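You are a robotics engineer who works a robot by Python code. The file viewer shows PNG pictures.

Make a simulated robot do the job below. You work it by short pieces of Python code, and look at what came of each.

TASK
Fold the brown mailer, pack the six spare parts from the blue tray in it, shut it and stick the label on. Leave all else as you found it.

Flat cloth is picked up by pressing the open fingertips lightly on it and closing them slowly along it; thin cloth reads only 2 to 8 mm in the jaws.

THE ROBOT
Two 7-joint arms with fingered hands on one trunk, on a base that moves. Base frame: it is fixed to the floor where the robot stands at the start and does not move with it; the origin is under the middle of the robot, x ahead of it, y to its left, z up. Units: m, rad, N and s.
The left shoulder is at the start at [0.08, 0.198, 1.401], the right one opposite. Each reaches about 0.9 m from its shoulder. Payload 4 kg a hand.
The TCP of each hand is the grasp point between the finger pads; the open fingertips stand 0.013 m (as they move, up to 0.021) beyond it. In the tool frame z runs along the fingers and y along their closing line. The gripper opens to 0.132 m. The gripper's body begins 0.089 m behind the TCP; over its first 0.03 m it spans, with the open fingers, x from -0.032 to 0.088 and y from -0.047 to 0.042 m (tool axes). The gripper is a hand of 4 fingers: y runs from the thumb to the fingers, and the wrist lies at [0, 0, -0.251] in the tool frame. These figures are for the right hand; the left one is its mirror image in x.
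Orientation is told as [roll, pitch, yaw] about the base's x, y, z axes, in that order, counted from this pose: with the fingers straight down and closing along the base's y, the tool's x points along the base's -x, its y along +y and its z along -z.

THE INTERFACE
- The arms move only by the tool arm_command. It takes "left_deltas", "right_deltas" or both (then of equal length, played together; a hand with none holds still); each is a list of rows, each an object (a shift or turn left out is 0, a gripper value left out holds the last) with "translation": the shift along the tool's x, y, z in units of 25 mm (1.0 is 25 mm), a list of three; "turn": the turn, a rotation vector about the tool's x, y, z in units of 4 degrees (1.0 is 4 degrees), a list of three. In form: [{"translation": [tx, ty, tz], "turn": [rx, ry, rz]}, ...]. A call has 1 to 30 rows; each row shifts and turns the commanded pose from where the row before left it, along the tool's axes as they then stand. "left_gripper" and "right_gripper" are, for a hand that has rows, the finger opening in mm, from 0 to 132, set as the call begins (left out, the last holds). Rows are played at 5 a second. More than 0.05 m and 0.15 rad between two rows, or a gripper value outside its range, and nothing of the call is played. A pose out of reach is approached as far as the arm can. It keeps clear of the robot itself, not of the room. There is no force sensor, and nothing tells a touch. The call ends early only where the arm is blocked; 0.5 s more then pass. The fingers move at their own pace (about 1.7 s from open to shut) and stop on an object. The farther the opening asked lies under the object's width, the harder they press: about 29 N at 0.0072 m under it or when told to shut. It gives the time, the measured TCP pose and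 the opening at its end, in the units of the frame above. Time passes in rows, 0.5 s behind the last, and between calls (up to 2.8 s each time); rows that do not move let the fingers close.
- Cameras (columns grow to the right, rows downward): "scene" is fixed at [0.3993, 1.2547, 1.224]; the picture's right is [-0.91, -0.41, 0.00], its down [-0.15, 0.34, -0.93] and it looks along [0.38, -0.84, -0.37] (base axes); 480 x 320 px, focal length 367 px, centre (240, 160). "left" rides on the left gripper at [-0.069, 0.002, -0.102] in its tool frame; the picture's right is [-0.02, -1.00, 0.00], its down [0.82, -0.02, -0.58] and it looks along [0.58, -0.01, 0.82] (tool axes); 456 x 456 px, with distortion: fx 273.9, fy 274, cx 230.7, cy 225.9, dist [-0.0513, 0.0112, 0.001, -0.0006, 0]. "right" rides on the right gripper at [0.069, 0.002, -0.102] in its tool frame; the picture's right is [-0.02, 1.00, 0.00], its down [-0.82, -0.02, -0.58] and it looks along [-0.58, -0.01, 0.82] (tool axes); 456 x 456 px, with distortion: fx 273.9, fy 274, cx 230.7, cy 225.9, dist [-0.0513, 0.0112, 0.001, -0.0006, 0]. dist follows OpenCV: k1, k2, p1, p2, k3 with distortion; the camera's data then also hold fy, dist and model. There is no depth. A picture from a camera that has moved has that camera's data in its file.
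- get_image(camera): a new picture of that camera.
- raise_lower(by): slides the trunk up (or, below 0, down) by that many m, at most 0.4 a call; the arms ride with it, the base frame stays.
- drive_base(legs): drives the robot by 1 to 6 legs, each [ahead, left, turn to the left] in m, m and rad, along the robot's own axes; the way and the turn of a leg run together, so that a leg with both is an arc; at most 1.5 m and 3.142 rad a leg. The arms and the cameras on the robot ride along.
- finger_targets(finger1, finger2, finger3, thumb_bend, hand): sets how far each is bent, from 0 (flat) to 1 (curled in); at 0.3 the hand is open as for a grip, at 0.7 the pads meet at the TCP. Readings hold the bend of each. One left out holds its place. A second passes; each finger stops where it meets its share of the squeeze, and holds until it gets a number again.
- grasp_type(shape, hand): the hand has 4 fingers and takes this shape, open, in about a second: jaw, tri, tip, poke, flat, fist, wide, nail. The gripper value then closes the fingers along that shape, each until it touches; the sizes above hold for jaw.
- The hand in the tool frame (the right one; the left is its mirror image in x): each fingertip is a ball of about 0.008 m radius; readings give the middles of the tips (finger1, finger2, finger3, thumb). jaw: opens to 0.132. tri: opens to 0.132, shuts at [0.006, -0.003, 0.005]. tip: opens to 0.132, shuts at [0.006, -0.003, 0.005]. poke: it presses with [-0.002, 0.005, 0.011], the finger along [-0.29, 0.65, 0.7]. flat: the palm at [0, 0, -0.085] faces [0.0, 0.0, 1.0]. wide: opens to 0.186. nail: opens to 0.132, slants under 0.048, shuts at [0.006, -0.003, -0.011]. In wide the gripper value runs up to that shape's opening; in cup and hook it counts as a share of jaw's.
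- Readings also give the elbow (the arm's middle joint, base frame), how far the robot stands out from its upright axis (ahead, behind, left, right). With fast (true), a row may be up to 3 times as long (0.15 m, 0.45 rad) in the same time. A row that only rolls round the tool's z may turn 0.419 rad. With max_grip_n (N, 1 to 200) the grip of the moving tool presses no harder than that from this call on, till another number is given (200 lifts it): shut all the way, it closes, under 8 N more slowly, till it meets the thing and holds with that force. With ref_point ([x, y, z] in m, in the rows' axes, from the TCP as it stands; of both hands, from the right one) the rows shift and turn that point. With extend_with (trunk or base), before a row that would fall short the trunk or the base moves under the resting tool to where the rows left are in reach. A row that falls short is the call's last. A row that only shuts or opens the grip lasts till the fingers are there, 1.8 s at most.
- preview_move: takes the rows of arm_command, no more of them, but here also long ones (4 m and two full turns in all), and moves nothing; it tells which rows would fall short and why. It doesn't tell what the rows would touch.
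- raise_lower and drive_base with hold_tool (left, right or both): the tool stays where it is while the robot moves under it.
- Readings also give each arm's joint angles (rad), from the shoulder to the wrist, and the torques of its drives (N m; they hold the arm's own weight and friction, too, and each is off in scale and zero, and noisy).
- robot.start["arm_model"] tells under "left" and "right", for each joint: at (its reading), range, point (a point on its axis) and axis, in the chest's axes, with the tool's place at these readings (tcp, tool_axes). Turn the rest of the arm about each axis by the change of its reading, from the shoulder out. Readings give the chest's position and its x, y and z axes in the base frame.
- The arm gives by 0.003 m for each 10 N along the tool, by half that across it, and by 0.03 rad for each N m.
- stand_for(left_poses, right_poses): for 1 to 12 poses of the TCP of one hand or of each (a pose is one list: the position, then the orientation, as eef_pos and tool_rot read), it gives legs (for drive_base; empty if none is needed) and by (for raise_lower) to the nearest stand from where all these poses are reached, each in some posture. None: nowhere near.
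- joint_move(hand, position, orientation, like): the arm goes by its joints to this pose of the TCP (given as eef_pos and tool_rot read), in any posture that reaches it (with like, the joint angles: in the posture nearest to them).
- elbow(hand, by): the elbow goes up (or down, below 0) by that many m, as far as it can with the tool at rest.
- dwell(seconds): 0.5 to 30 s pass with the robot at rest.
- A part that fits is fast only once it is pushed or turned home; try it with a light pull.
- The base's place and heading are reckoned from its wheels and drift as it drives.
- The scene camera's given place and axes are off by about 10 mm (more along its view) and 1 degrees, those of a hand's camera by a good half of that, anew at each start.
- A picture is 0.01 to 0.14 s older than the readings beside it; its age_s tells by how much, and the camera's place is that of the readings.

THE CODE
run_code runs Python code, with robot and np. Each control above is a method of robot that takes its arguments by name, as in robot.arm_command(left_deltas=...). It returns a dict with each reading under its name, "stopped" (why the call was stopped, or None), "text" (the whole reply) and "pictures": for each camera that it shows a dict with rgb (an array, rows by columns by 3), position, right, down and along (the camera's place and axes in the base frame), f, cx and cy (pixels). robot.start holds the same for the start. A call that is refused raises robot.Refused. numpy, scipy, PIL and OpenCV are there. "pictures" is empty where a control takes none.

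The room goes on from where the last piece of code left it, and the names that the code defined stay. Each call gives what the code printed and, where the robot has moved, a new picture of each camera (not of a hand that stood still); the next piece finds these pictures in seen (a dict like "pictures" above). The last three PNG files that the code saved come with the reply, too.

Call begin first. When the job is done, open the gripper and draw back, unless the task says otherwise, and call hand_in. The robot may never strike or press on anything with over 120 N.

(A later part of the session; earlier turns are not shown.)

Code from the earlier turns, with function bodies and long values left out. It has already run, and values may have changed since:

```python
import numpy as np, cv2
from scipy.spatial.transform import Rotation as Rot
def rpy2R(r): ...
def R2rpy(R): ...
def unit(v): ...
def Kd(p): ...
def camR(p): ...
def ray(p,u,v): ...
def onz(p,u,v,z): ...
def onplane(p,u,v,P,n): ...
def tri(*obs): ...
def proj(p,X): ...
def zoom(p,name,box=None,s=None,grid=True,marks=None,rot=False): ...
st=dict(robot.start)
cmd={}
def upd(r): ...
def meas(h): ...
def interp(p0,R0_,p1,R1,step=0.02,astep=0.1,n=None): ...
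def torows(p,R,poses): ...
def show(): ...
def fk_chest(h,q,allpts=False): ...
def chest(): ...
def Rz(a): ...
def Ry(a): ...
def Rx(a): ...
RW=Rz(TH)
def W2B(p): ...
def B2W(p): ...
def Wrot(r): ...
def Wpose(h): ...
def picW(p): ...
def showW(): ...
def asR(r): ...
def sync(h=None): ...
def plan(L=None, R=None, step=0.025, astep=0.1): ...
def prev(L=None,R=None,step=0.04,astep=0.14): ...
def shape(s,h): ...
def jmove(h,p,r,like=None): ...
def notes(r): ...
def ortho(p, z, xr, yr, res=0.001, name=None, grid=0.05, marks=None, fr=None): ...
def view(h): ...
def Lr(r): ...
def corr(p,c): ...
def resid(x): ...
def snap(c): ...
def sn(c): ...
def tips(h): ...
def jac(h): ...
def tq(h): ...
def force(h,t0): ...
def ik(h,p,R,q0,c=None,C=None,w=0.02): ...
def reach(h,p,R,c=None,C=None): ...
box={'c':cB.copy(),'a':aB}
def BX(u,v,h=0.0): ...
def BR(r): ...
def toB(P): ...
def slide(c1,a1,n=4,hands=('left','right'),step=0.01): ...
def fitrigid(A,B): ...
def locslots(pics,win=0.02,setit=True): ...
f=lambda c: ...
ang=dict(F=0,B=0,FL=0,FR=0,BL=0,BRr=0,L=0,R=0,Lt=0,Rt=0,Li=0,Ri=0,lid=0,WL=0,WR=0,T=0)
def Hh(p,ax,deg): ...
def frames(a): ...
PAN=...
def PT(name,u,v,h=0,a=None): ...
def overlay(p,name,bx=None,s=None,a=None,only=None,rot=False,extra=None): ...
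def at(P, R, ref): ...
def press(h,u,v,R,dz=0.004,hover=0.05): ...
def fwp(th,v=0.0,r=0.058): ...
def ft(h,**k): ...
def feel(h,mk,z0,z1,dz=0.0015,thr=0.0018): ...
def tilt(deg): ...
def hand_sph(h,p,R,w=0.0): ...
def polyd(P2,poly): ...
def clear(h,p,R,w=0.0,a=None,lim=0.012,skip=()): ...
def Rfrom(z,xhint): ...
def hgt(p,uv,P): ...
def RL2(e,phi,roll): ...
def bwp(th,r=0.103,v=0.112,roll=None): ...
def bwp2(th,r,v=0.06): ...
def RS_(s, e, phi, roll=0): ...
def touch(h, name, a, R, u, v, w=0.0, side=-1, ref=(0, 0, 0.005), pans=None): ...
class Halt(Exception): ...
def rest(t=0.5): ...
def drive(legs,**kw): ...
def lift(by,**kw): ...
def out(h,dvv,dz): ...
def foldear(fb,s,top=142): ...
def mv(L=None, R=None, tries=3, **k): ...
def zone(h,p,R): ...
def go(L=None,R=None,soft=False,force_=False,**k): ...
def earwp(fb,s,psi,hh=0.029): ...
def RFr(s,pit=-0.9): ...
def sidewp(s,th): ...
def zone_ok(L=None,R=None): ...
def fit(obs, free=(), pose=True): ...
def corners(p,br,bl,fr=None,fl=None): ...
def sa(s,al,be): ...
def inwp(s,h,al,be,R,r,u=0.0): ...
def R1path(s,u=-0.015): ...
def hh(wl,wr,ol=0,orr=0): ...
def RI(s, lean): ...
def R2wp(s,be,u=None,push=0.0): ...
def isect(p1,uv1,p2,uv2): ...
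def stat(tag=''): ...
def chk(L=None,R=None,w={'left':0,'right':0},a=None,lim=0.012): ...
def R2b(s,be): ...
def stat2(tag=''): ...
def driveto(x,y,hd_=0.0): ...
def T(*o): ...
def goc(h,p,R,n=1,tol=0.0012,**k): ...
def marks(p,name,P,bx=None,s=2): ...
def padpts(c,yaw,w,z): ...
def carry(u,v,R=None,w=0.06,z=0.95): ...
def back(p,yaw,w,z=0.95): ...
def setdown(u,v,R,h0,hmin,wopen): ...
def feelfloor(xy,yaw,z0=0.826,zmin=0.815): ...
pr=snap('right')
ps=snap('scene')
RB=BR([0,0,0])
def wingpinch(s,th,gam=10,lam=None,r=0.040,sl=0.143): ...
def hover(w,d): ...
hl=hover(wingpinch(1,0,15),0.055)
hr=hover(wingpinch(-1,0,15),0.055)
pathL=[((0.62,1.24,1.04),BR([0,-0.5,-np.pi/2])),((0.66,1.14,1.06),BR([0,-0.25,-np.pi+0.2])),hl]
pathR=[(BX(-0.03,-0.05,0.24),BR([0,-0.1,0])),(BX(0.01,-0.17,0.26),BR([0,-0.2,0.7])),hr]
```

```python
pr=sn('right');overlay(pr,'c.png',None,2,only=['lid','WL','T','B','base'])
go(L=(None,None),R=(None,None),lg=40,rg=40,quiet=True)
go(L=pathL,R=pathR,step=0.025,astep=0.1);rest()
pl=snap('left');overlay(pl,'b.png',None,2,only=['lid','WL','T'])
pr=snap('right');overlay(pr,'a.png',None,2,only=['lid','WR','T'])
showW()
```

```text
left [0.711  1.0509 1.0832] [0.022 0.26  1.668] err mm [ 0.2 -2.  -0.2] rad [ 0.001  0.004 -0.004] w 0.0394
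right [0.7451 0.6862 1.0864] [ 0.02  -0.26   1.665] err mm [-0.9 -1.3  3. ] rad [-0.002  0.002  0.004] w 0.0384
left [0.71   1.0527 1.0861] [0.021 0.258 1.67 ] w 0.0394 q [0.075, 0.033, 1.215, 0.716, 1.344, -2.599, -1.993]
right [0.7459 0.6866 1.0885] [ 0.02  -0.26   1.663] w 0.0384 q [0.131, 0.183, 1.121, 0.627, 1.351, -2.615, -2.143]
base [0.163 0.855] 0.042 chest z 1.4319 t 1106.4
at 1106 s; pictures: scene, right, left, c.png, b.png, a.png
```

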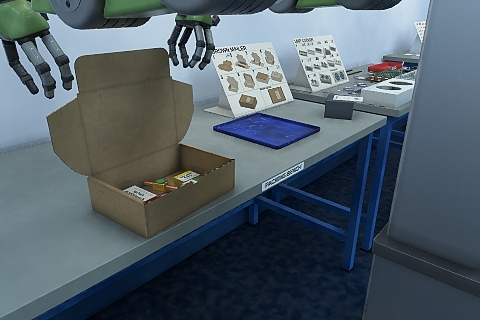

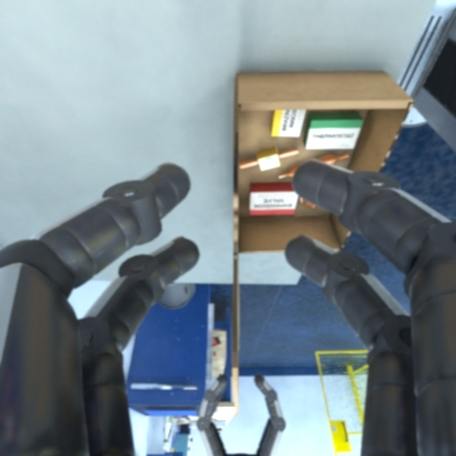

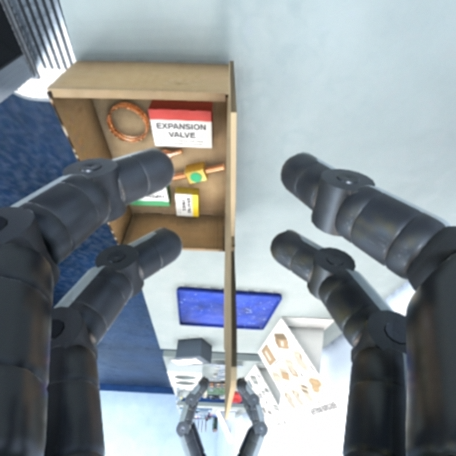

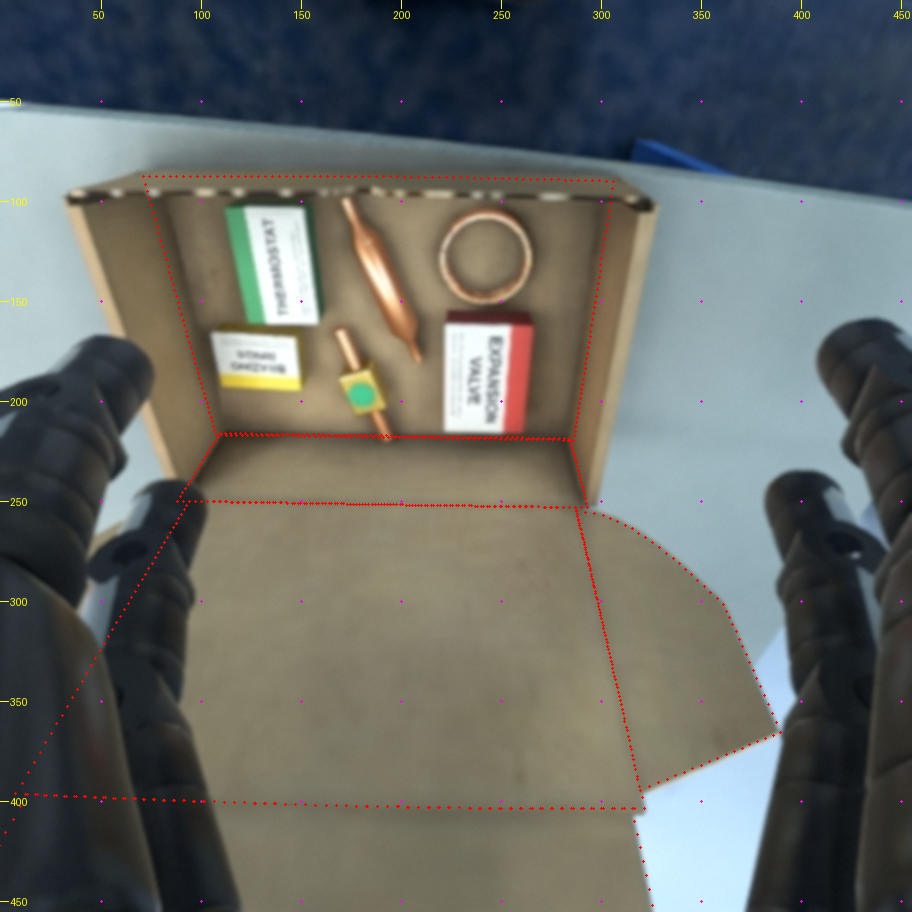

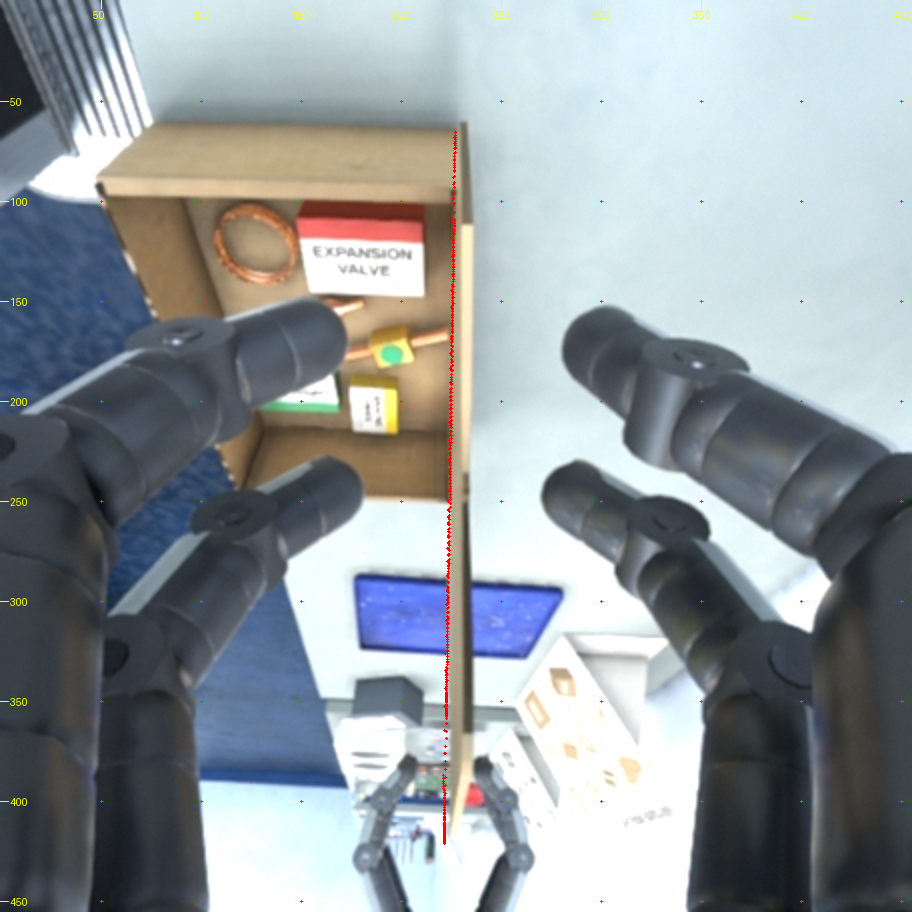

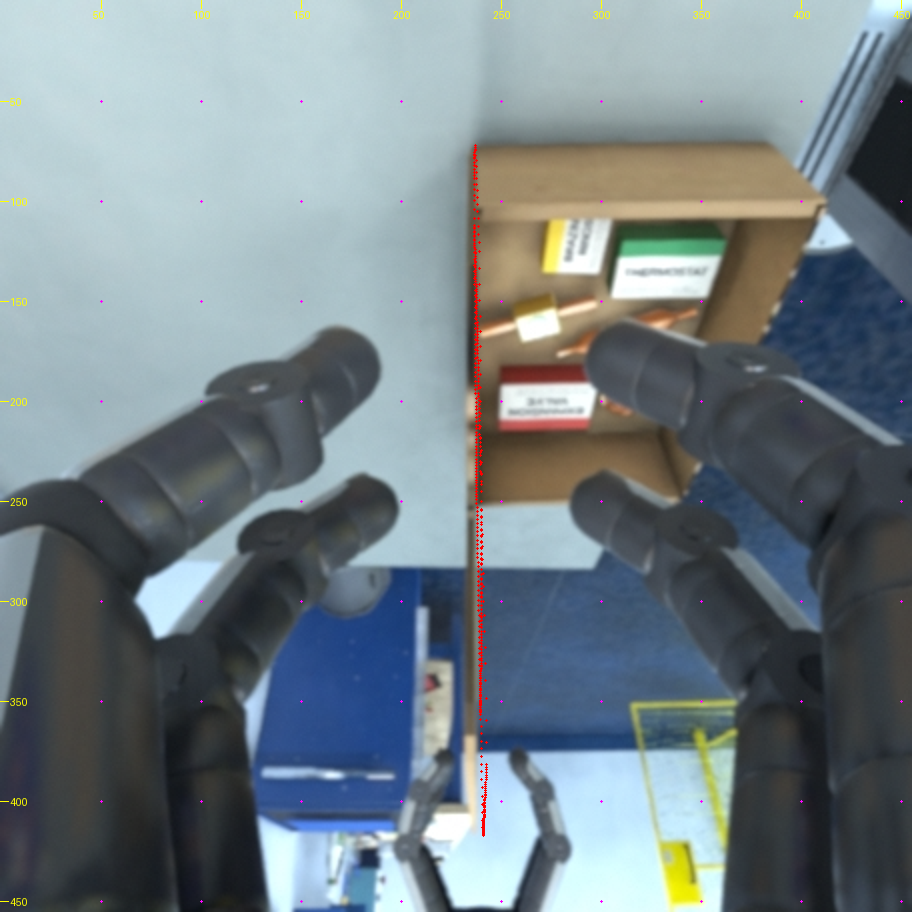

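```python
ang['lid']=-0.6
wl=wingpinch(1,0,15,sl=0.141);wr=wingpinch(-1,0,15,sl=0.141)
go(L=wl,R=wr,step=0.012)
go(L=(None,None),R=(None,None),lg=0,rg=0,max_grip_n=26,quiet=True);rest(0.7)
print(np.round(st['left_fingertips'],3).tolist(),np.round(st['right_fingertips'],3).tolist())
def errs(tag=''):
    o=[]
    for h in('left','right'):
        p,Rm=Wpose(h);o+=[h[0],((p-cmd[h][0])@Rz(box['a'])*1000).round(1),np.degrees(Rot.from_matrix(Rm@cmd[h][1].T).as_rotvec()@Rz(box['a'])).round(1),st[h+'_grip_width']]
    print(tag,*o)
errs(0)
for th in (15,30,45):
    go(L=[wingpinch(1,t,15,sl=0.141) for t in(th-7.5,th)],R=[wingpinch(-1,t,15,sl=0.141) for t in(th-7.5,th)],quiet=True,astep=0.07);errs(th)
ps=snap('scene');overlay(ps,'c.png',(20,20,300,260),3,a={'WL':45,'WR':45},only=['lid','WL','WR','T','F','L'])
```

```text
left [0.7134 1.039  1.0288] [0.027 0.258 1.671] err mm [0.6 0.2 0.5] rad [ 0.004 -0.001 -0.003] w 0.0394
right [0.7445 0.7    1.0285] [ 0.025 -0.26   1.662] err mm [-0.6 -1.7  0.2] rad [-0.001 -0.004  0.002] w 0.0384
[[-0.017, 0.007, 0.004], [0.018, 0.006, 0.005], [0.018, -0.006, 0.005], [-0.017, -0.006, 0.003]] [[0.018, 0.007, 0.005], [-0.018, 0.007, 0.005], [-0.019, -0.006, 0.005], [0.018, -0.006, 0.004]]
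0 l [ 0.6 -0.1  1. ] [ 0.2 -0.1 -0.1] 0.0 r [-0.1 -2.3  0.9] [-0.1 -0.1  0.4] 0.0
15 l [-0.6 -0.3  1.1] [ 0.1 -0.  -0.1] 0.0 r [-0.8 -0.3  2.9] [-0.1 -0.   0.2] 0.0
30 l [-1.6  0.2  2.2] [ 0.3  0.2 -0.1] 0.0 r [-1.9 -1.3  1.5] [-0.   0.   0.2] 0.0
45 l [-1.  -1.1  1.4] [ 0.1  0.1 -0.3] 0.0 r [-0.9 -0.1  2.5] [-0.2  0.4  0.3] 0.0
at 1115 s; pictures: scene, right, left, c.png
```

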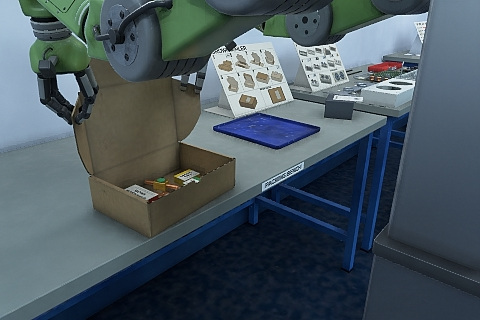

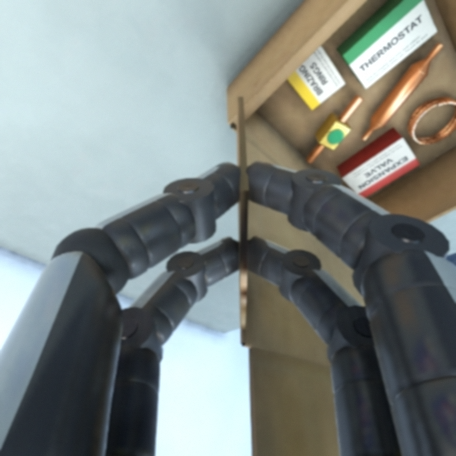

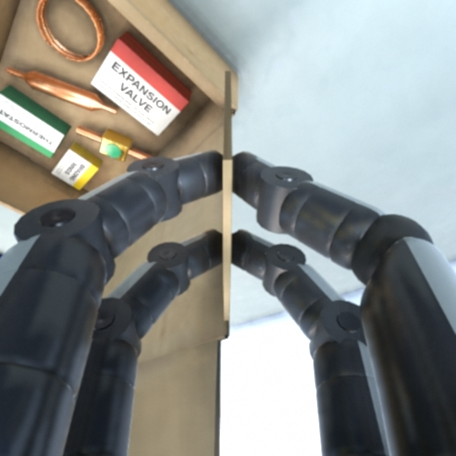

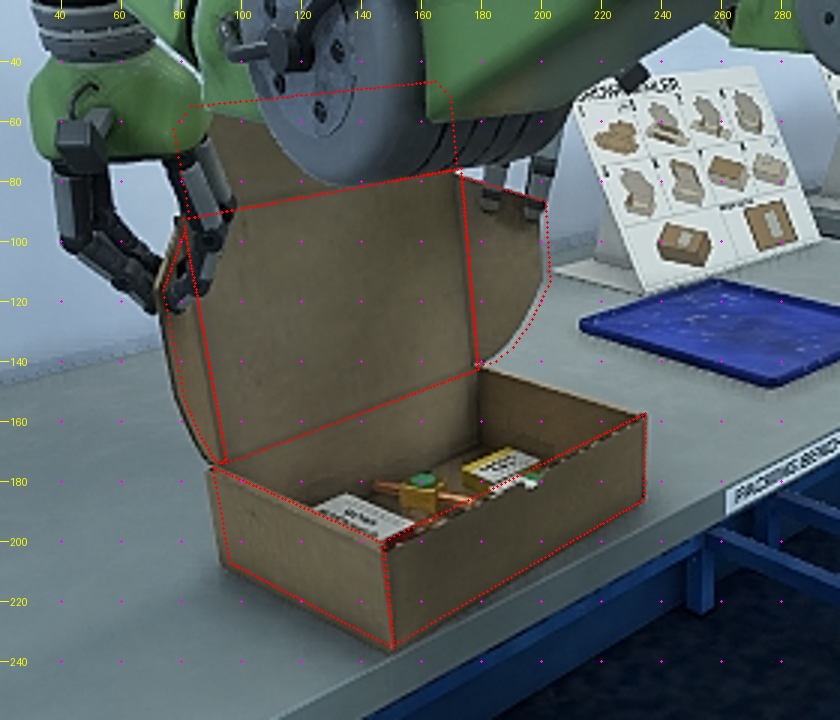

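```python
for th in (60,75,87,97):
    go(L=[wingpinch(1,t,15,sl=0.141) for t in(th-6,th)],R=[wingpinch(-1,t,15,sl=0.141) for t in(th-6,th)],quiet=True,astep=0.07);errs(th)
rest(1.0)
pl=snap('left');overlay(pl,'b.png',None,2,only=['lid','WL','Lt'],a={'WL':97})
pr=snap('right');overlay(pr,'a.png',None,2,only=['lid','WR','Rt'],a={'WR':97})
```

```text
60 l [-2.2 -2.1  2.1] [ 0. -0. -0.] 0.0 r [-0.1 -1.   2.3] [0.1 0.2 0.2] 0.0
75 l [-0.5 -0.9  0.5] [ 0.4  0.2 -0.2] 0.0 r [-1.6  1.   2.3] [0.1 0.1 0.2] 0.0
87 l [-2.2 -2.3  0.9] [ 0.2 -0.1 -0.1] 0.0 r [-1.8 -1.6  1.9] [-0.2  0.1  0.3] 0.0
97 l [-1.9 -2.4  1.5] [ 0.3 -0.1 -0. ] 0.0 r [-2.1 -0.5  3. ] [-0.1  0.   0.1] 0.0
at 1123 s; pictures: scene, right, left, b.png, a.png
```

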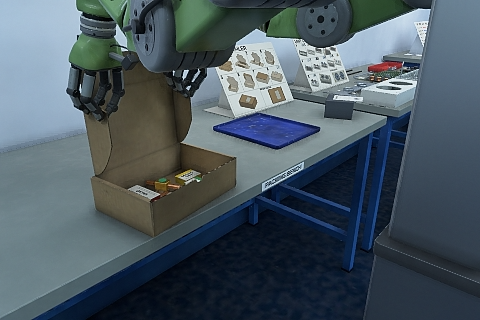

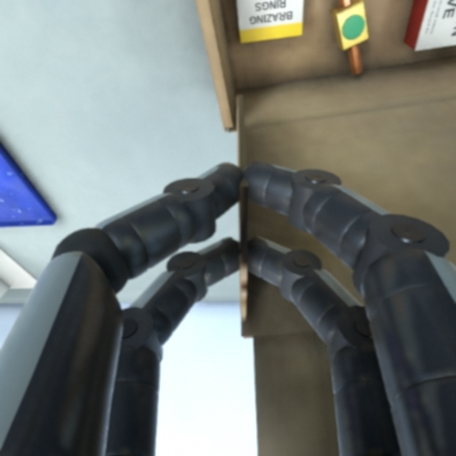

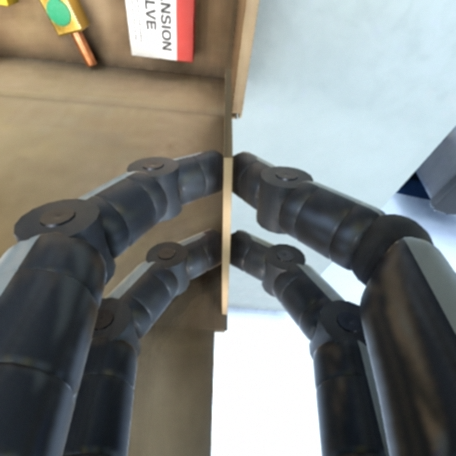

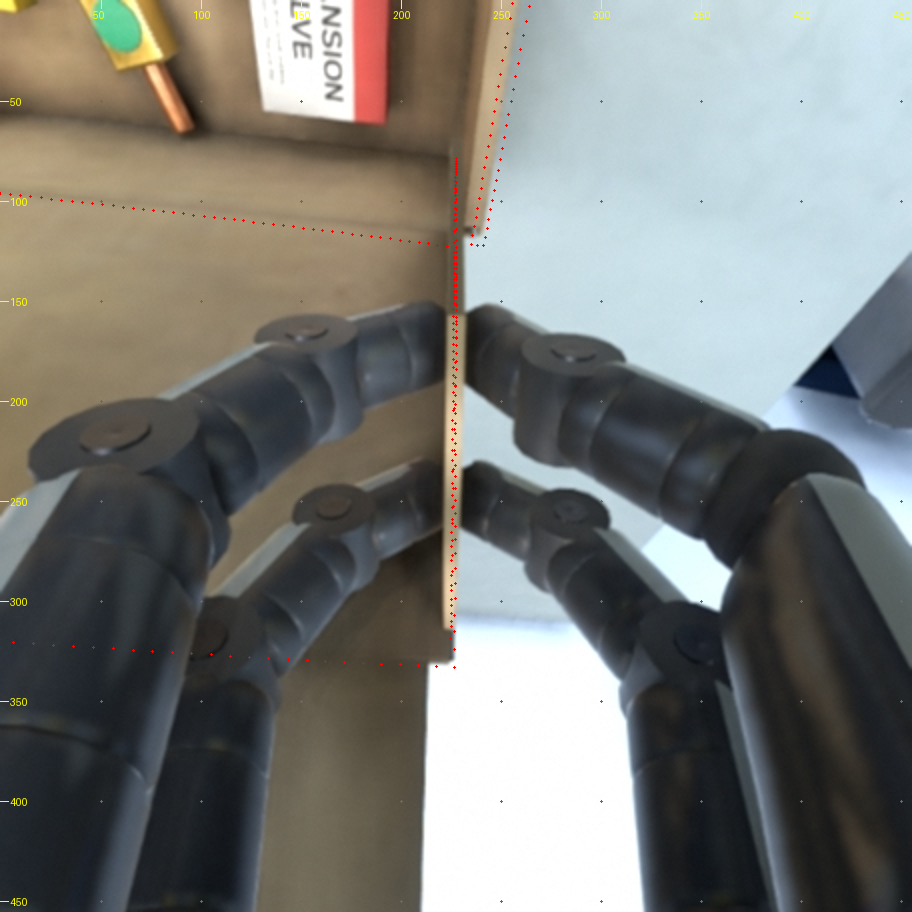

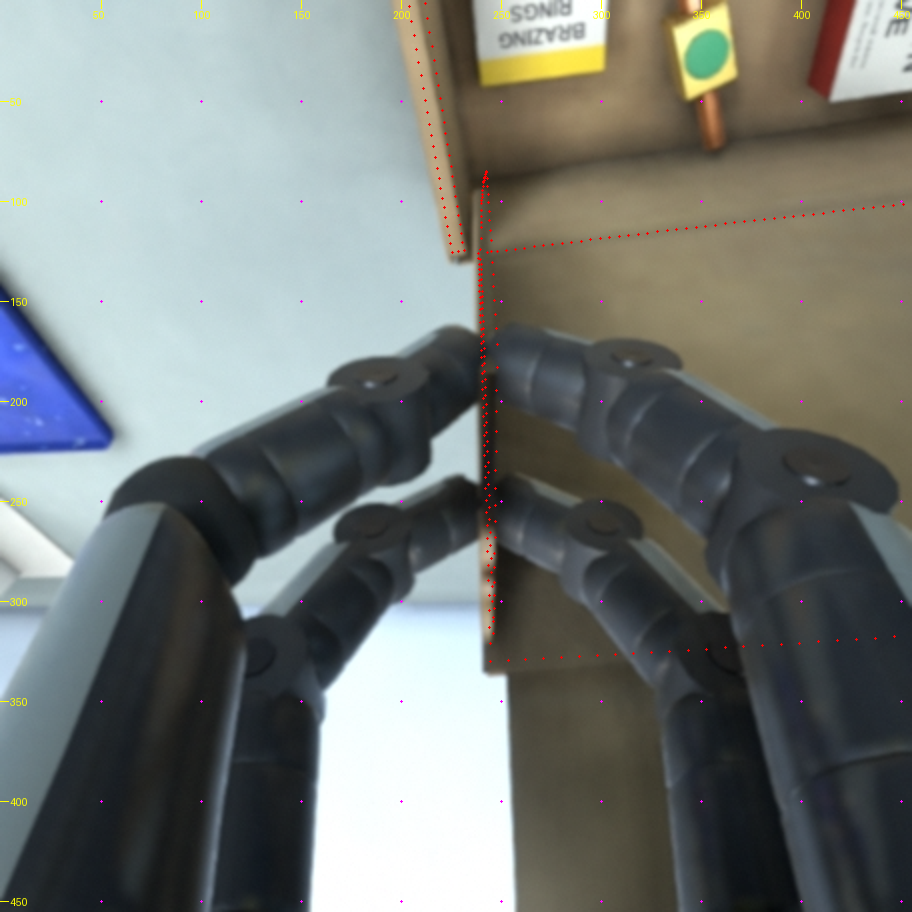

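```python
for th in (80,62):
    go(L=[wingpinch(1,t,15,sl=0.140) for t in(th+9,th)],R=[wingpinch(-1,t,15,sl=0.140) for t in(th+9,th)],quiet=True,astep=0.08)
go(L=(None,None),R=(None,None),lg=30,rg=30,quiet=True,max_grip_n=200);rest(0.7)
go(L=hover(wingpinch(1,60,15),0.05),R=hover(wingpinch(-1,60,15),0.05),step=0.012);rest(1.0)
pl=snap('left');overlay(pl,'b.png',None,2,only=['lid','WL','Lt','base'],a={'WL':56})
pr=snap('right');overlay(pr,'a.png',None,2,only=['lid','WR','Rt','base'],a={'WR':56})
```

```text
left [0.6674 1.0184 1.0799] [0.007 0.238 2.717] err mm [-1.3 -2.   0.1] rad [ 0.006 -0.003  0.001] w 0.0293
right [0.6977 0.7112 1.0813] [ 0.011 -0.239  0.613] err mm [-0.7 -0.3  1.5] rad [-0.002 -0.003 -0.004] w 0.0308
at 1130 s; pictures: scene, right, left, b.png, a.png
```

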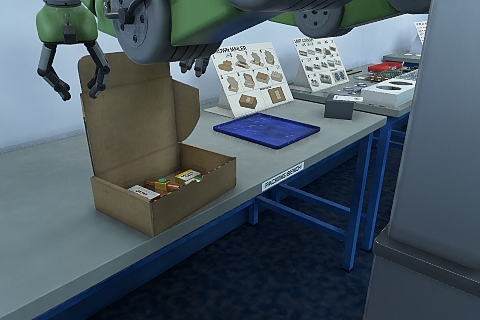

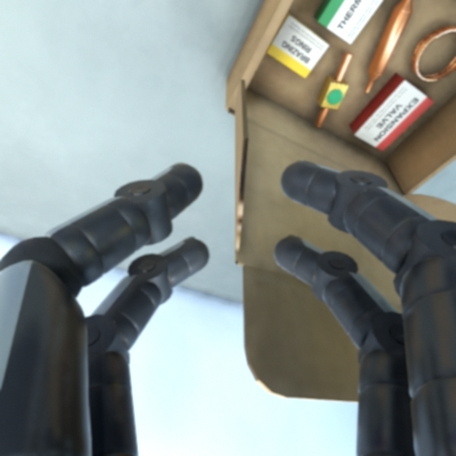

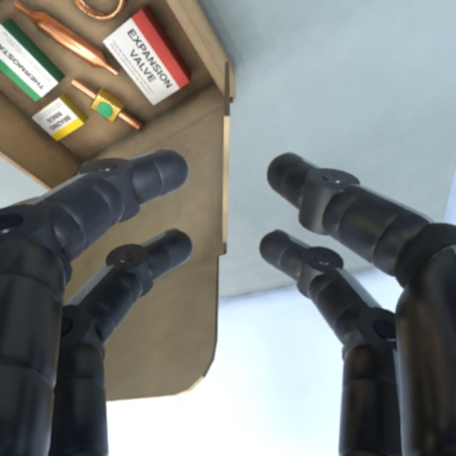

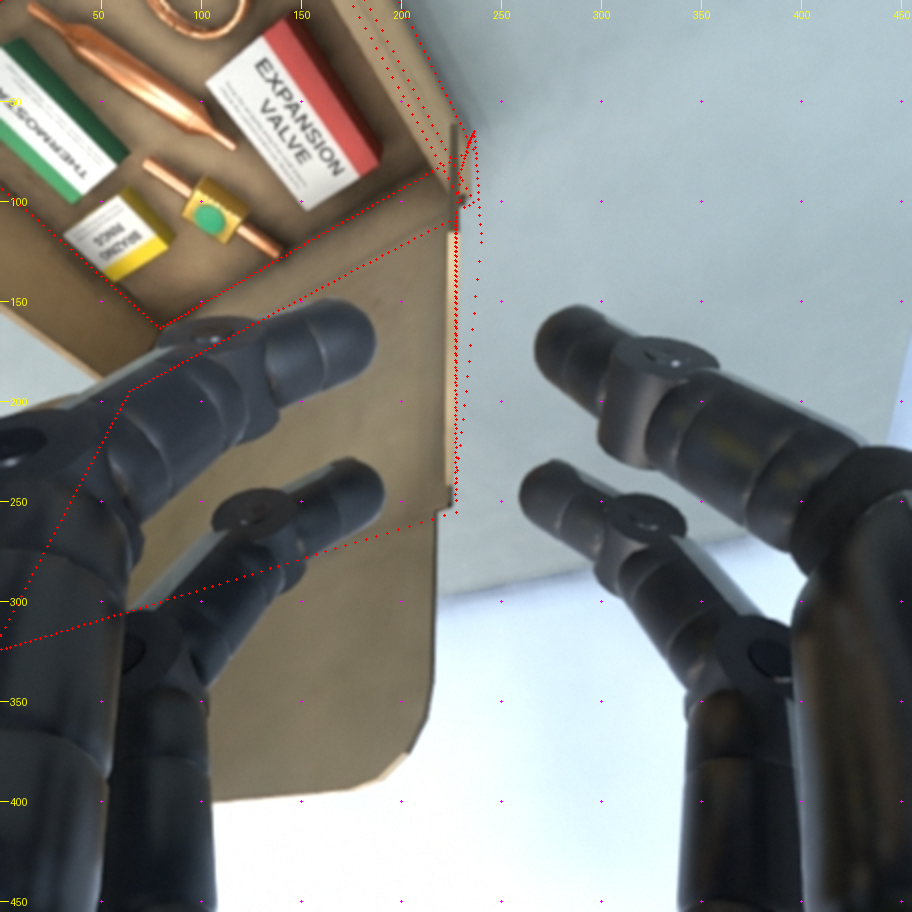

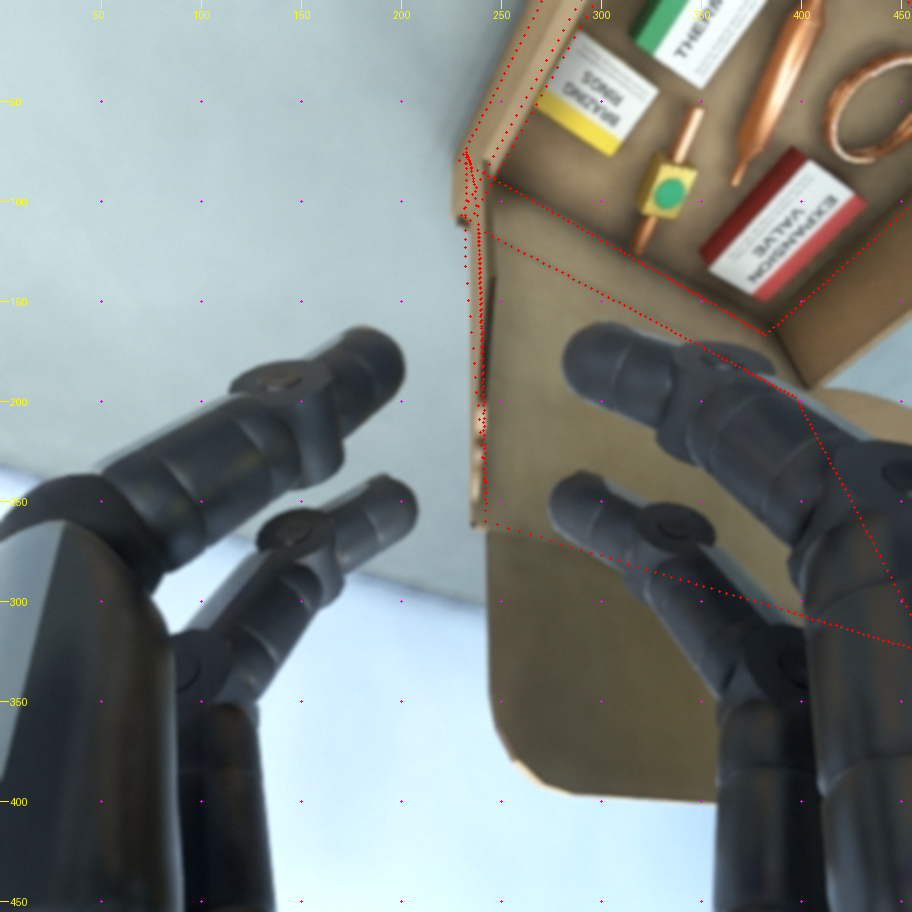

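```python
ang.update(WL=59,WR=59)
fit([(pl,(225,253),'lid',(0.351,0.128)),(pl,(79,163),'base',(0.0925,-0.1315)),(pl,(226,115),'WL',(0.32,0.198)),(pr,(235.5,263),'lid',(0.351,-0.128)),(pr,(382,163),'base',(0.0925,0.1315)),(pr,(246,139),'WR',(0.32,-0.198)),(pr,(404,193),'Lt',(0.09,0.2245))],free=('lid','WL','WR'))
dv=Rz(box['a'])[:,1];du=Rz(box['a'])[:,0];RB=BR([0,0,0])
def tuckpinch(s,th,de=50,lam=None,r=0.043,vv=0.095):
    a={**ang,'T':th}
    if lam is not None: a['lid']=lam
    M=frames(a)['T'];er=Rz(box['a'])@M[:3,0];ev=Rz(box['a'])@M[:3,1]*s;g=np.radians(de)
    z=-np.cos(g)*er-np.sin(g)*ev;cam=np.cos(g)*ev-np.sin(g)*er
    return at(PT('T',0.351+r,s*vv,-0.0008,a),Rfrom(z,-s*cam),(0,0,0.005))
def zone2(h,p,R,c,C):
    s=1 if h=='left' else -1;w=C.T@(np.array(p)-0.251*R[:,2]-c)-np.array([0.079,s*0.198,0]);return np.hypot(w[0],w[1]),np.arctan2(s*w[1],w[0]),np.linalg.norm(w)
for de in (45,55):
  print(de,[ (th,clear('left',*tuckpinch(1,th,de),0.0,a={'T':th},lim=0.01,skip=('T',))) for th in (0,60,80,92)])
  for bx_ in (0.06,0.10):
    for s,h in((1,'left'),(-1,'right')):
        c=np.array([bx_,0.80,1.42]);C=Rz(box['a']);q=st[h+'_joint angles'];s_=''
        for th in (0,30,60,92):
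            w=tuckpinch(s,th,de);q,e,pts=ik(h,*w,q,c,C);z_=zone2(h,*w,c,C);s_+=' | %d e%d q5 %.1f q6 %.2f q7 %.1f rho %.2f D %.2f'%(th,e*1000,q[4],q[5],q[6],z_[0],z_[2])
        print(de,bx_,h[0],s_)
```

```text
box [0.6281 0.8561] 0.1254 {'lid': np.float64(-2.2), 'WL': np.float64(57.3), 'WR': np.float64(65.8)} res [-1.9  0.3  3.3 -0.5 -0.   1.6  1.5 -0.1  0.3 -1.7  0.  -0.2  2.2  1.6]
45 [(0, {}), (60, {}), (80, {}), (92, {})]
45 0.06 l  | 0 e0 q5 1.5 q6 -2.12 q7 -2.4 rho 0.61 D 0.63 | 30 e0 q5 1.4 q6 -1.88 q7 -2.7 rho 0.50 D 0.52 | 60 e116 q5 1.4 q6 -1.88 q7 -2.7 rho 0.41 D 0.47 | 92 e0 q5 -1.8 q6 1.12 q7 -2.0 rho 0.38 D 0.52
45 0.06 r  | 0 e0 q5 1.5 q6 -2.15 q7 -2.4 rho 0.61 D 0.63 | 30 e0 q5 1.5 q6 -1.93 q7 -2.8 rho 0.50 D 0.53 | 60 e116 q5 1.5 q6 -1.96 q7 -2.8 rho 0.42 D 0.48 | 92 e276 q5 1.8 q6 -2.19 q7 -2.8 rho 0.38 D 0.52
45 0.1 l  | 0 e0 q5 1.6 q6 -2.27 q7 -2.3 rho 0.57 D 0.59 | 30 e0 q5 1.5 q6 -1.95 q7 -2.7 rho 0.46 D 0.49 | 60 e143 q5 1.3 q6 -1.88 q7 -2.7 rho 0.37 D 0.44 | 92 e0 q5 -1.7 q6 1.19 q7 -2.2 rho 0.34 D 0.49
45 0.1 r  | 0 e0 q5 1.6 q6 -2.30 q7 -2.3 rho 0.57 D 0.59 | 30 e0 q5 1.5 q6 -1.99 q7 -2.7 rho 0.46 D 0.49 | 60 e114 q5 1.4 q6 -1.94 q7 -2.7 rho 0.38 D 0.45 | 92 e269 q5 1.6 q6 -2.09 q7 -2.7 rho 0.34 D 0.49
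55 [(0, {}), (60, {}), (80, {'WL': ('fing2', 8)}), (92, {'WL': ('fing2', 0)})]
55 0.06 l  | 0 e0 q5 1.7 q6 -2.08 q7 -2.5 rho 0.61 D 0.64 | 30 e0 q5 1.6 q6 -1.89 q7 -2.9 rho 0.52 D 0.55 | 60 e89 q5 1.6 q6 -1.86 q7 -2.9 rho 0.45 D 0.51 | 92 e236 q5 1.8 q6 -2.10 q7 -2.9 rho 0.42 D 0.55
55 0.06 r  | 0 e0 q5 1.7 q6 -2.11 q7 -2.6 rho 0.62 D 0.64 | 30 e0 q5 1.7 q6 -1.95 q7 -2.9 rho 0.52 D 0.56 | 60 e88 q5 1.6 q6 -1.93 q7 -2.9 rho 0.45 D 0.52 | 92 e233 q5 1.9 q6 -2.24 q7 -2.9 rho 0.42 D 0.55
55 0.1 l  | 0 e0 q5 1.8 q6 -2.23 q7 -2.3 rho 0.57 D 0.60 | 30 e0 q5 1.7 q6 -1.98 q7 -2.8 rho 0.48 D 0.52 | 60 e111 q5 1.8 q6 -2.11 q7 -2.8 rho 0.41 D 0.48 | 92 e235 q5 2.0 q6 -2.29 q7 -2.8 rho 0.38 D 0.52
55 0.1 r  | 0 e0 q5 1.8 q6 -2.26 q7 -2.4 rho 0.58 D 0.60 | 30 e0 q5 1.7 q6 -2.01 q7 -2.8 rho 0.48 D 0.52 | 60 e110 q5 1.9 q6 -2.17 q7 -2.8 rho 0.41 D 0.49 | 92 e234 q5 2.1 q6 -2.43 q7 -2.8 rho 0.38 D 0.52
at 1130 s; pictures: none, as the robot has not moved
```

```python
def tuckpinch(s,th,de=48,lam=None,r=0.043,vv=0.095):
    a={**ang,'T':th}
    if lam is not None: a['lid']=lam
    M=frames(a)['T'];er=Rz(box['a'])@M[:3,0];ev=Rz(box['a'])@M[:3,1]*s;g=np.radians(de)
    z=-np.cos(g)*er-np.sin(g)*ev;cam=-(np.cos(g)*ev-np.sin(g)*er)
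    return at(PT('T',0.351+r,s*vv,-0.0008,a),Rfrom(z,-s*cam),(0,0,0.005))
print([ (th,clear('left',*tuckpinch(1,th),0.0,a={'T':th},lim=0.012,skip=('T',)),hh(tuckpinch(1,th),tuckpinch(-1,th))) for th in (0,30,60,80,92)])
for dist in (0.55,0.58):
  for cz in (1.42,1.36):
    for s,h in((1,'left'),(-1,'right')):
        c=BX(-dist,0,0);c[2]=cz;C=Rz(box['a']);q=np.array(st[h+'_joint angles']);q[6]=0.7;s_=''
        for th in (-1,0,15,30,45,60,75,92):
            w=tuckpinch(s,max(th,0))
            if th<0: w=hover(w,0.05)
            q,e,pts=ik(h,*w,q,c,C);z_=zone2(h,*w,c,C)
            if th in(-1,0,60,92): s_+=' | %d e%d q5 %.1f q6 %.2f q7 %.1f rho %.2f D %.2f'%(th,e*1000,q[4],q[5],q[6],z_[0],z_[2])
        print(dist,cz,h[0],s_)
```

```text
[(0, {}, (150, 'tip', 'tip')), (30, {}, (150, 'tip', 'tip')), (60, {}, (150, 'tip', 'tip')), (80, {}, (150, 'tip', 'tip')), (92, {'WL': ('fing2', 7)}, (150, 'tip', 'tip'))]
0.55 1.42 l  | -1 e0 q5 1.7 q6 -2.30 q7 0.8 rho 0.60 D 0.61 | 0 e0 q5 1.6 q6 -2.20 q7 0.8 rho 0.59 D 0.61 | 60 e0 q5 1.5 q6 -1.53 q7 -0.3 rho 0.40 D 0.47 | 92 e0 q5 1.9 q6 -1.27 q7 -1.2 rho 0.37 D 0.51
0.55 1.42 r  | -1 e0 q5 1.7 q6 -2.32 q7 0.8 rho 0.60 D 0.61 | 0 e0 q5 1.6 q6 -2.21 q7 0.8 rho 0.59 D 0.61 | 60 e0 q5 1.5 q6 -1.53 q7 -0.3 rho 0.40 D 0.47 | 92 e0 q5 1.9 q6 -1.27 q7 -1.2 rho 0.37 D 0.51
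0.55 1.36 l  | -1 e0 q5 1.8 q6 -2.47 q7 1.0 rho 0.60 D 0.60 | 0 e0 q5 1.8 q6 -2.37 q7 1.0 rho 0.59 D 0.60 | 60 e0 q5 1.5 q6 -1.65 q7 -0.1 rho 0.40 D 0.44 | 92 e0 q5 1.8 q6 -1.29 q7 -1.0 rho 0.37 D 0.47
0.55 1.36 r  | -1 e0 q5 1.8 q6 -2.48 q7 1.1 rho 0.60 D 0.60 | 0 e0 q5 1.8 q6 -2.38 q7 1.0 rho 0.59 D 0.60 | 60 e0 q5 1.5 q6 -1.65 q7 -0.0 rho 0.40 D 0.44 | 92 e0 q5 1.8 q6 -1.28 q7 -1.0 rho 0.37 D 0.47
0.58 1.42 l  | -1 e0 q5 1.6 q6 -2.17 q7 0.7 rho 0.63 D 0.64 | 0 e0 q5 1.5 q6 -2.08 q7 0.6 rho 0.62 D 0.64 | 60 e0 q5 1.5 q6 -1.51 q7 -0.3 rho 0.43 D 0.50 | 92 e0 q5 1.9 q6 -1.25 q7 -1.2 rho 0.40 D 0.53
0.58 1.42 r  | -1 e0 q5 1.6 q6 -2.18 q7 0.7 rho 0.63 D 0.64 | 0 e0 q5 1.5 q6 -2.09 q7 0.6 rho 0.62 D 0.64 | 60 e0 q5 1.5 q6 -1.51 q7 -0.3 rho 0.43 D 0.50 | 92 e0 q5 1.9 q6 -1.24 q7 -1.2 rho 0.40 D 0.53
0.58 1.36 l  | -1 e0 q5 1.7 q6 -2.33 q7 0.9 rho 0.63 D 0.63 | 0 e0 q5 1.7 q6 -2.25 q7 0.8 rho 0.62 D 0.63 | 60 e0 q5 1.5 q6 -1.62 q7 -0.1 rho 0.43 D 0.47 | 92 e0 q5 1.8 q6 -1.26 q7 -1.0 rho 0.40 D 0.50
0.58 1.36 r  | -1 e0 q5 1.8 q6 -2.38 q7 0.9 rho 0.63 D 0.63 | 0 e0 q5 1.7 q6 -2.29 q7 0.9 rho 0.62 D 0.63 | 60 e0 q5 1.5 q6 -1.65 q7 -0.0 rho 0.43 D 0.47 | 92 e0 q5 1.8 q6 -1.26 q7 -1.0 rho 0.40 D 0.50
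at 1130 s; pictures: none, as the robot has not moved
```

```python
driveto(0.085,0.85,0.042)
t_=BX(-0.56,0,0);driveto(t_[0],t_[1],box['a']);showW()
hl=hover(tuckpinch(1,0),0.055);hr=hover(tuckpinch(-1,0),0.055)
pathL=[(BX(0.0,0.19,0.28),BR([0,-0.3,-np.pi+0.4])),(BX(0.05,0.2,0.33),BR([0,-0.6,-np.pi/2-0.3])),hl]
pathR=[(BX(0.0,-0.19,0.28),BR([0,0.3,-0.4])),(BX(0.05,-0.2,0.33),BR([0,0.6,-np.pi/2+0.3])),hr]
print(R2rpy(hl[1]),R2rpy(hr[1]))
chk(L=pathL,R=pathR,w={'left':0.05,'right':0.05});print(prev(L=pathL,R=pathR),zone_ok(L=pathL,R=pathR))
```

```text
left [0.5628 0.9831 1.0801] [0.01  0.238 2.797] w 0.0293 q [-0.089, -0.45, 1.478, 1.035, 0.96, -2.332, -1.052]
right [0.6181 0.6794 1.0823] [ 0.009 -0.237  0.694] w 0.0308 q [0.021, -0.36, 1.447, 0.967, 1.028, -2.36, -1.225]
base [0.077 0.781] 0.121 chest z 1.4199 t 1135.8
[-0.08336058 -0.836028   -1.38343011] [-0.08336058  0.836028   -1.50726375]
n 32 {'hh': (211, 'fing1', 'fing1', 0)}
every row is in reach
True True
at 1136 s; pictures: scene, right, left
```

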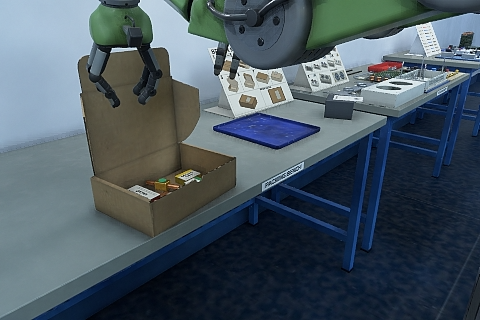

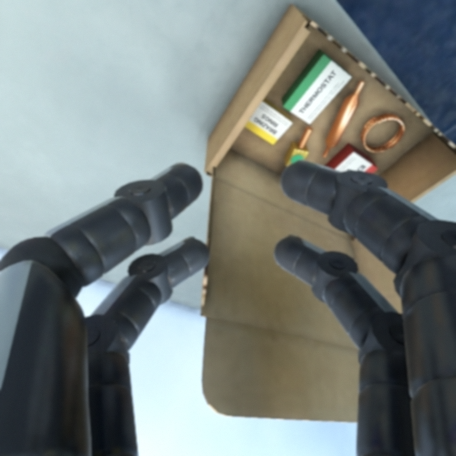

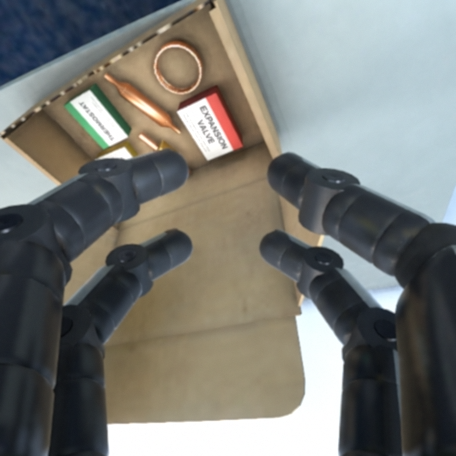

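```python
pl0=sn('left');pr0=sn('right')
go(L=pathL,R=pathR,lg=40,rg=40,step=0.025,astep=0.1);rest()
pl=snap('left');overlay(pl,'b.png',None,2,only=['lid','WL','T','Lt','Rt','F'])
pr=snap('right');overlay(pr,'a.png',None,2,only=['lid','WR','T','Lt','Rt','F'])
overlay(pl0,'c.png',None,2,only=['lid','WL','T','Lt','Rt','F'])
```

```text
left [0.7195 1.0081 1.1461] [-0.081 -0.834 -1.38 ] err mm [ 1.7 -0.   0.9] rad [ 0.002 -0.001  0.005] w 0.04
right [0.7518 0.7294 1.1461] [-0.083  0.838 -1.513] err mm [-1.  -1.7  0.9] rad [ 0.002 -0.    -0.006] w 0.04
at 1142 s; pictures: scene, right, left, b.png, a.png, c.png
```

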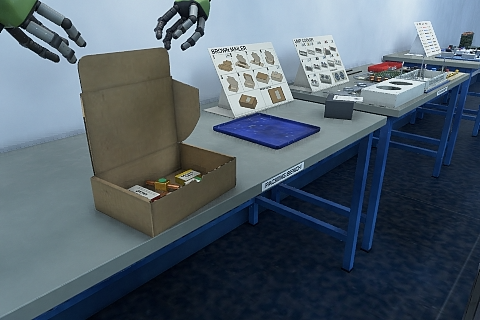

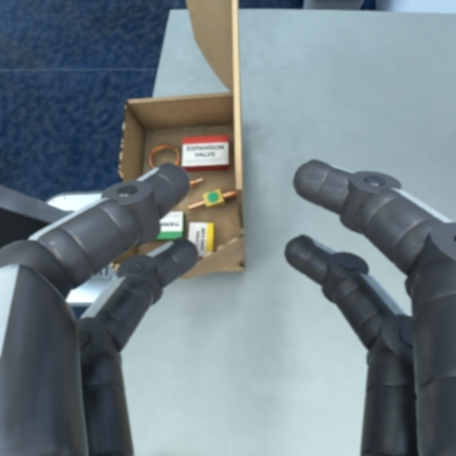

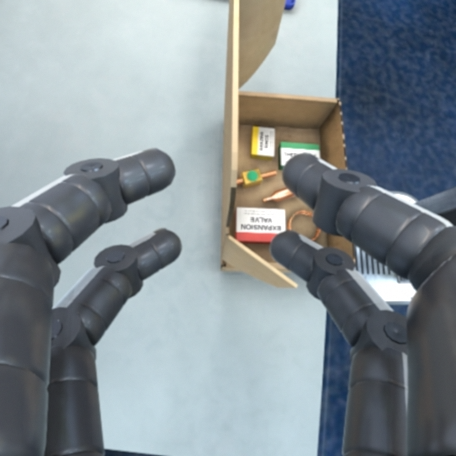

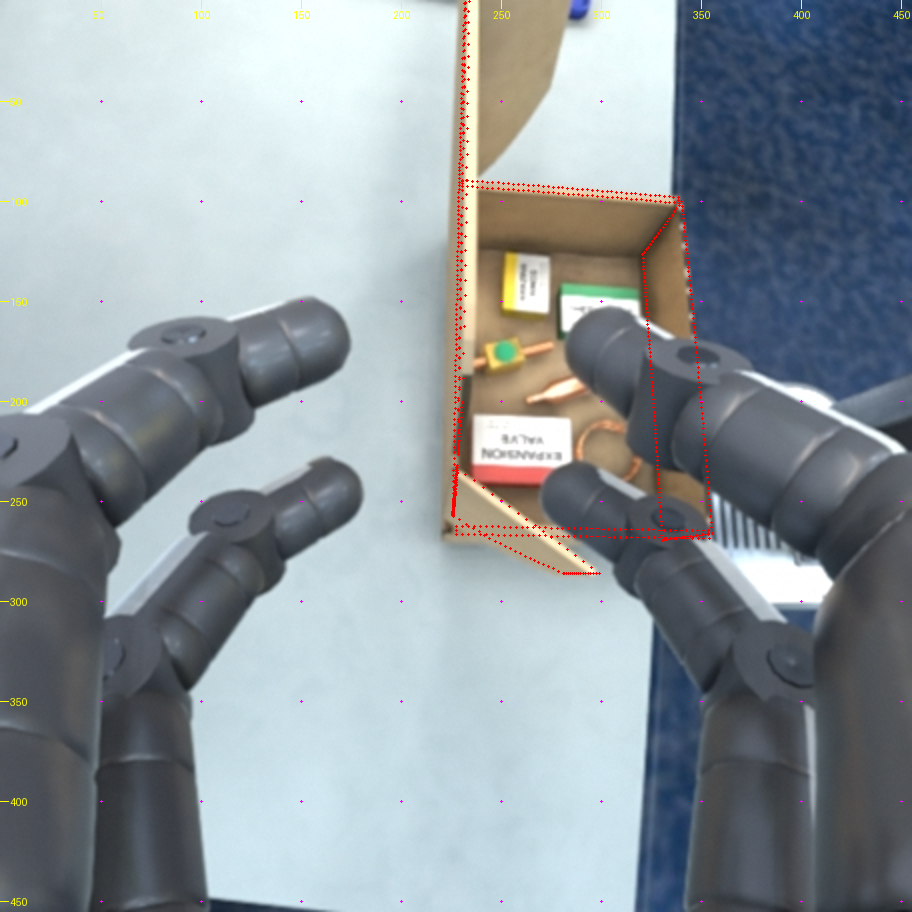

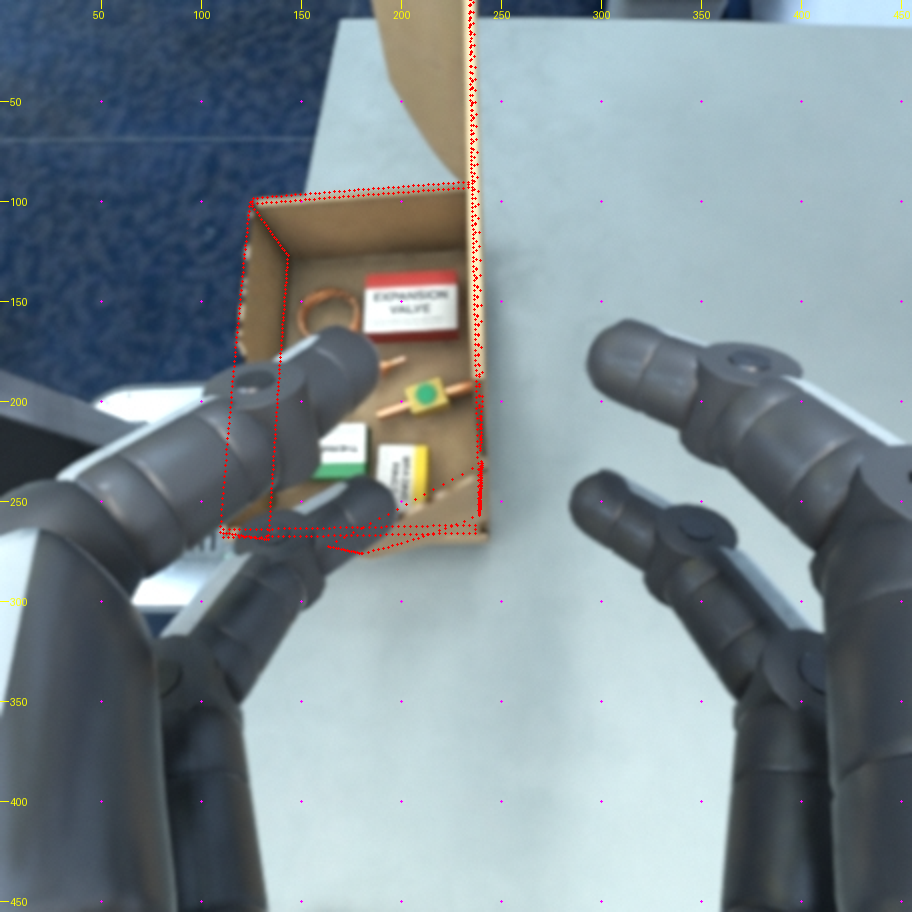

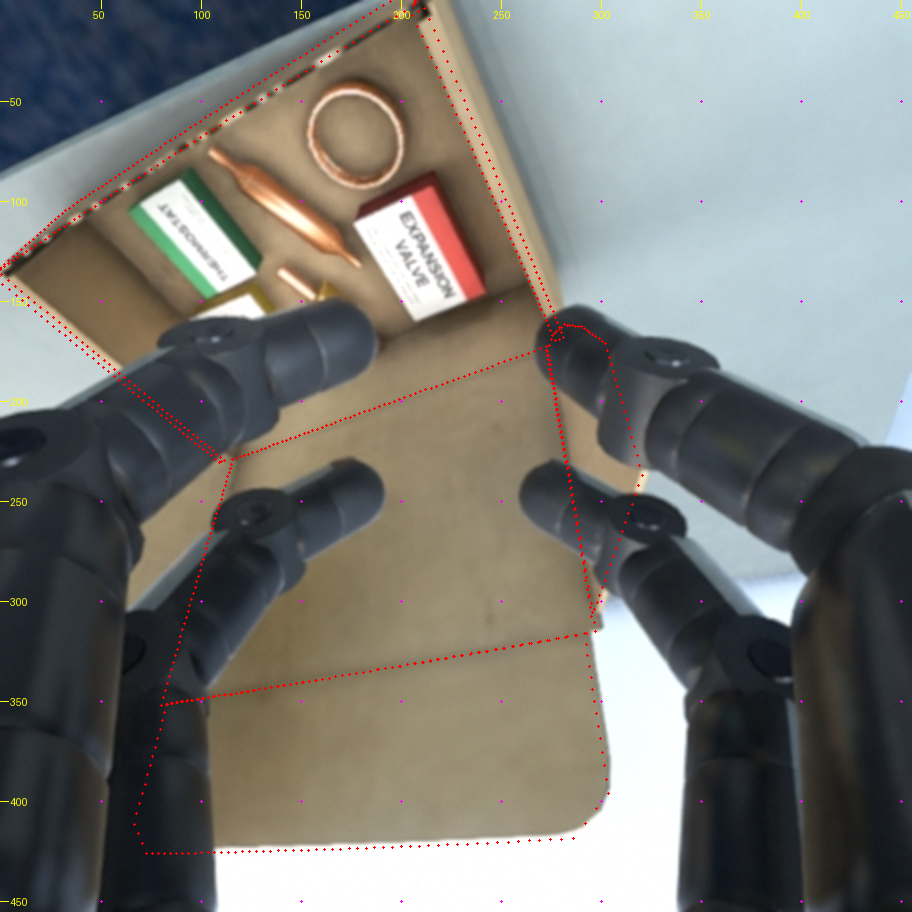

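```python
go(L=tuckpinch(1,0),R=tuckpinch(-1,0),step=0.012)
go(L=(None,None),R=(None,None),lg=0,rg=0,max_grip_n=29,quiet=True);rest(0.7)
def tp(s,t,lam=None):
    w=tuckpinch(s,t,lam=lam);return (w[0]-[0,0,0.0025],w[1])
errs(0)
for th in (15,30,45):
    go(L=[tp(1,t) for t in(th-7.5,th)],R=[tp(-1,t) for t in(th-7.5,th)],quiet=True,astep=0.07);errs(th)
ps=snap('scene');overlay(ps,'c.png',(20,20,300,260),3,a={'T':45},only=['lid','WL','WR','T','F','L'])
```

```text
left [0.7218 0.9663 1.1098] [-0.081 -0.832 -1.382] err mm [ 0.8 -1.   1.3] rad [ 0.004 -0.001  0.003] w 0.04
right [0.7454 0.7705 1.1087] [-0.085  0.837 -1.513] err mm [-0.3 -1.   0.2] rad [ 0.001  0.001 -0.005] w 0.04
0 l [-0.4 -1.7 -0.9] [ 0.1 -0.1  0.3] 0.0001 r [-1.5 -0.7 -0.5] [ 0.2  0.  -0.3] 0.0
15 l [-2.3 -2.9  1.8] [0.1 0.1 0.4] 0.0001 r [-2.7 -0.6  0.8] [ 0.1  0.1 -0.4] 0.0
30 l [-0.5 -2.4  1.6] [-0.   0.4  0.3] 0.0001 r [-0.   0.1  1. ] [ 0.3  0.1 -0.4] 0.0
45 l [-1.2 -1.9  2.2] [0.1 0.1 0.4] 0.0001 r [-1.6  0.7  1.6] [ 0.2  0.1 -0.2] 0.0
at 1152 s; pictures: scene, right, left, c.png
```

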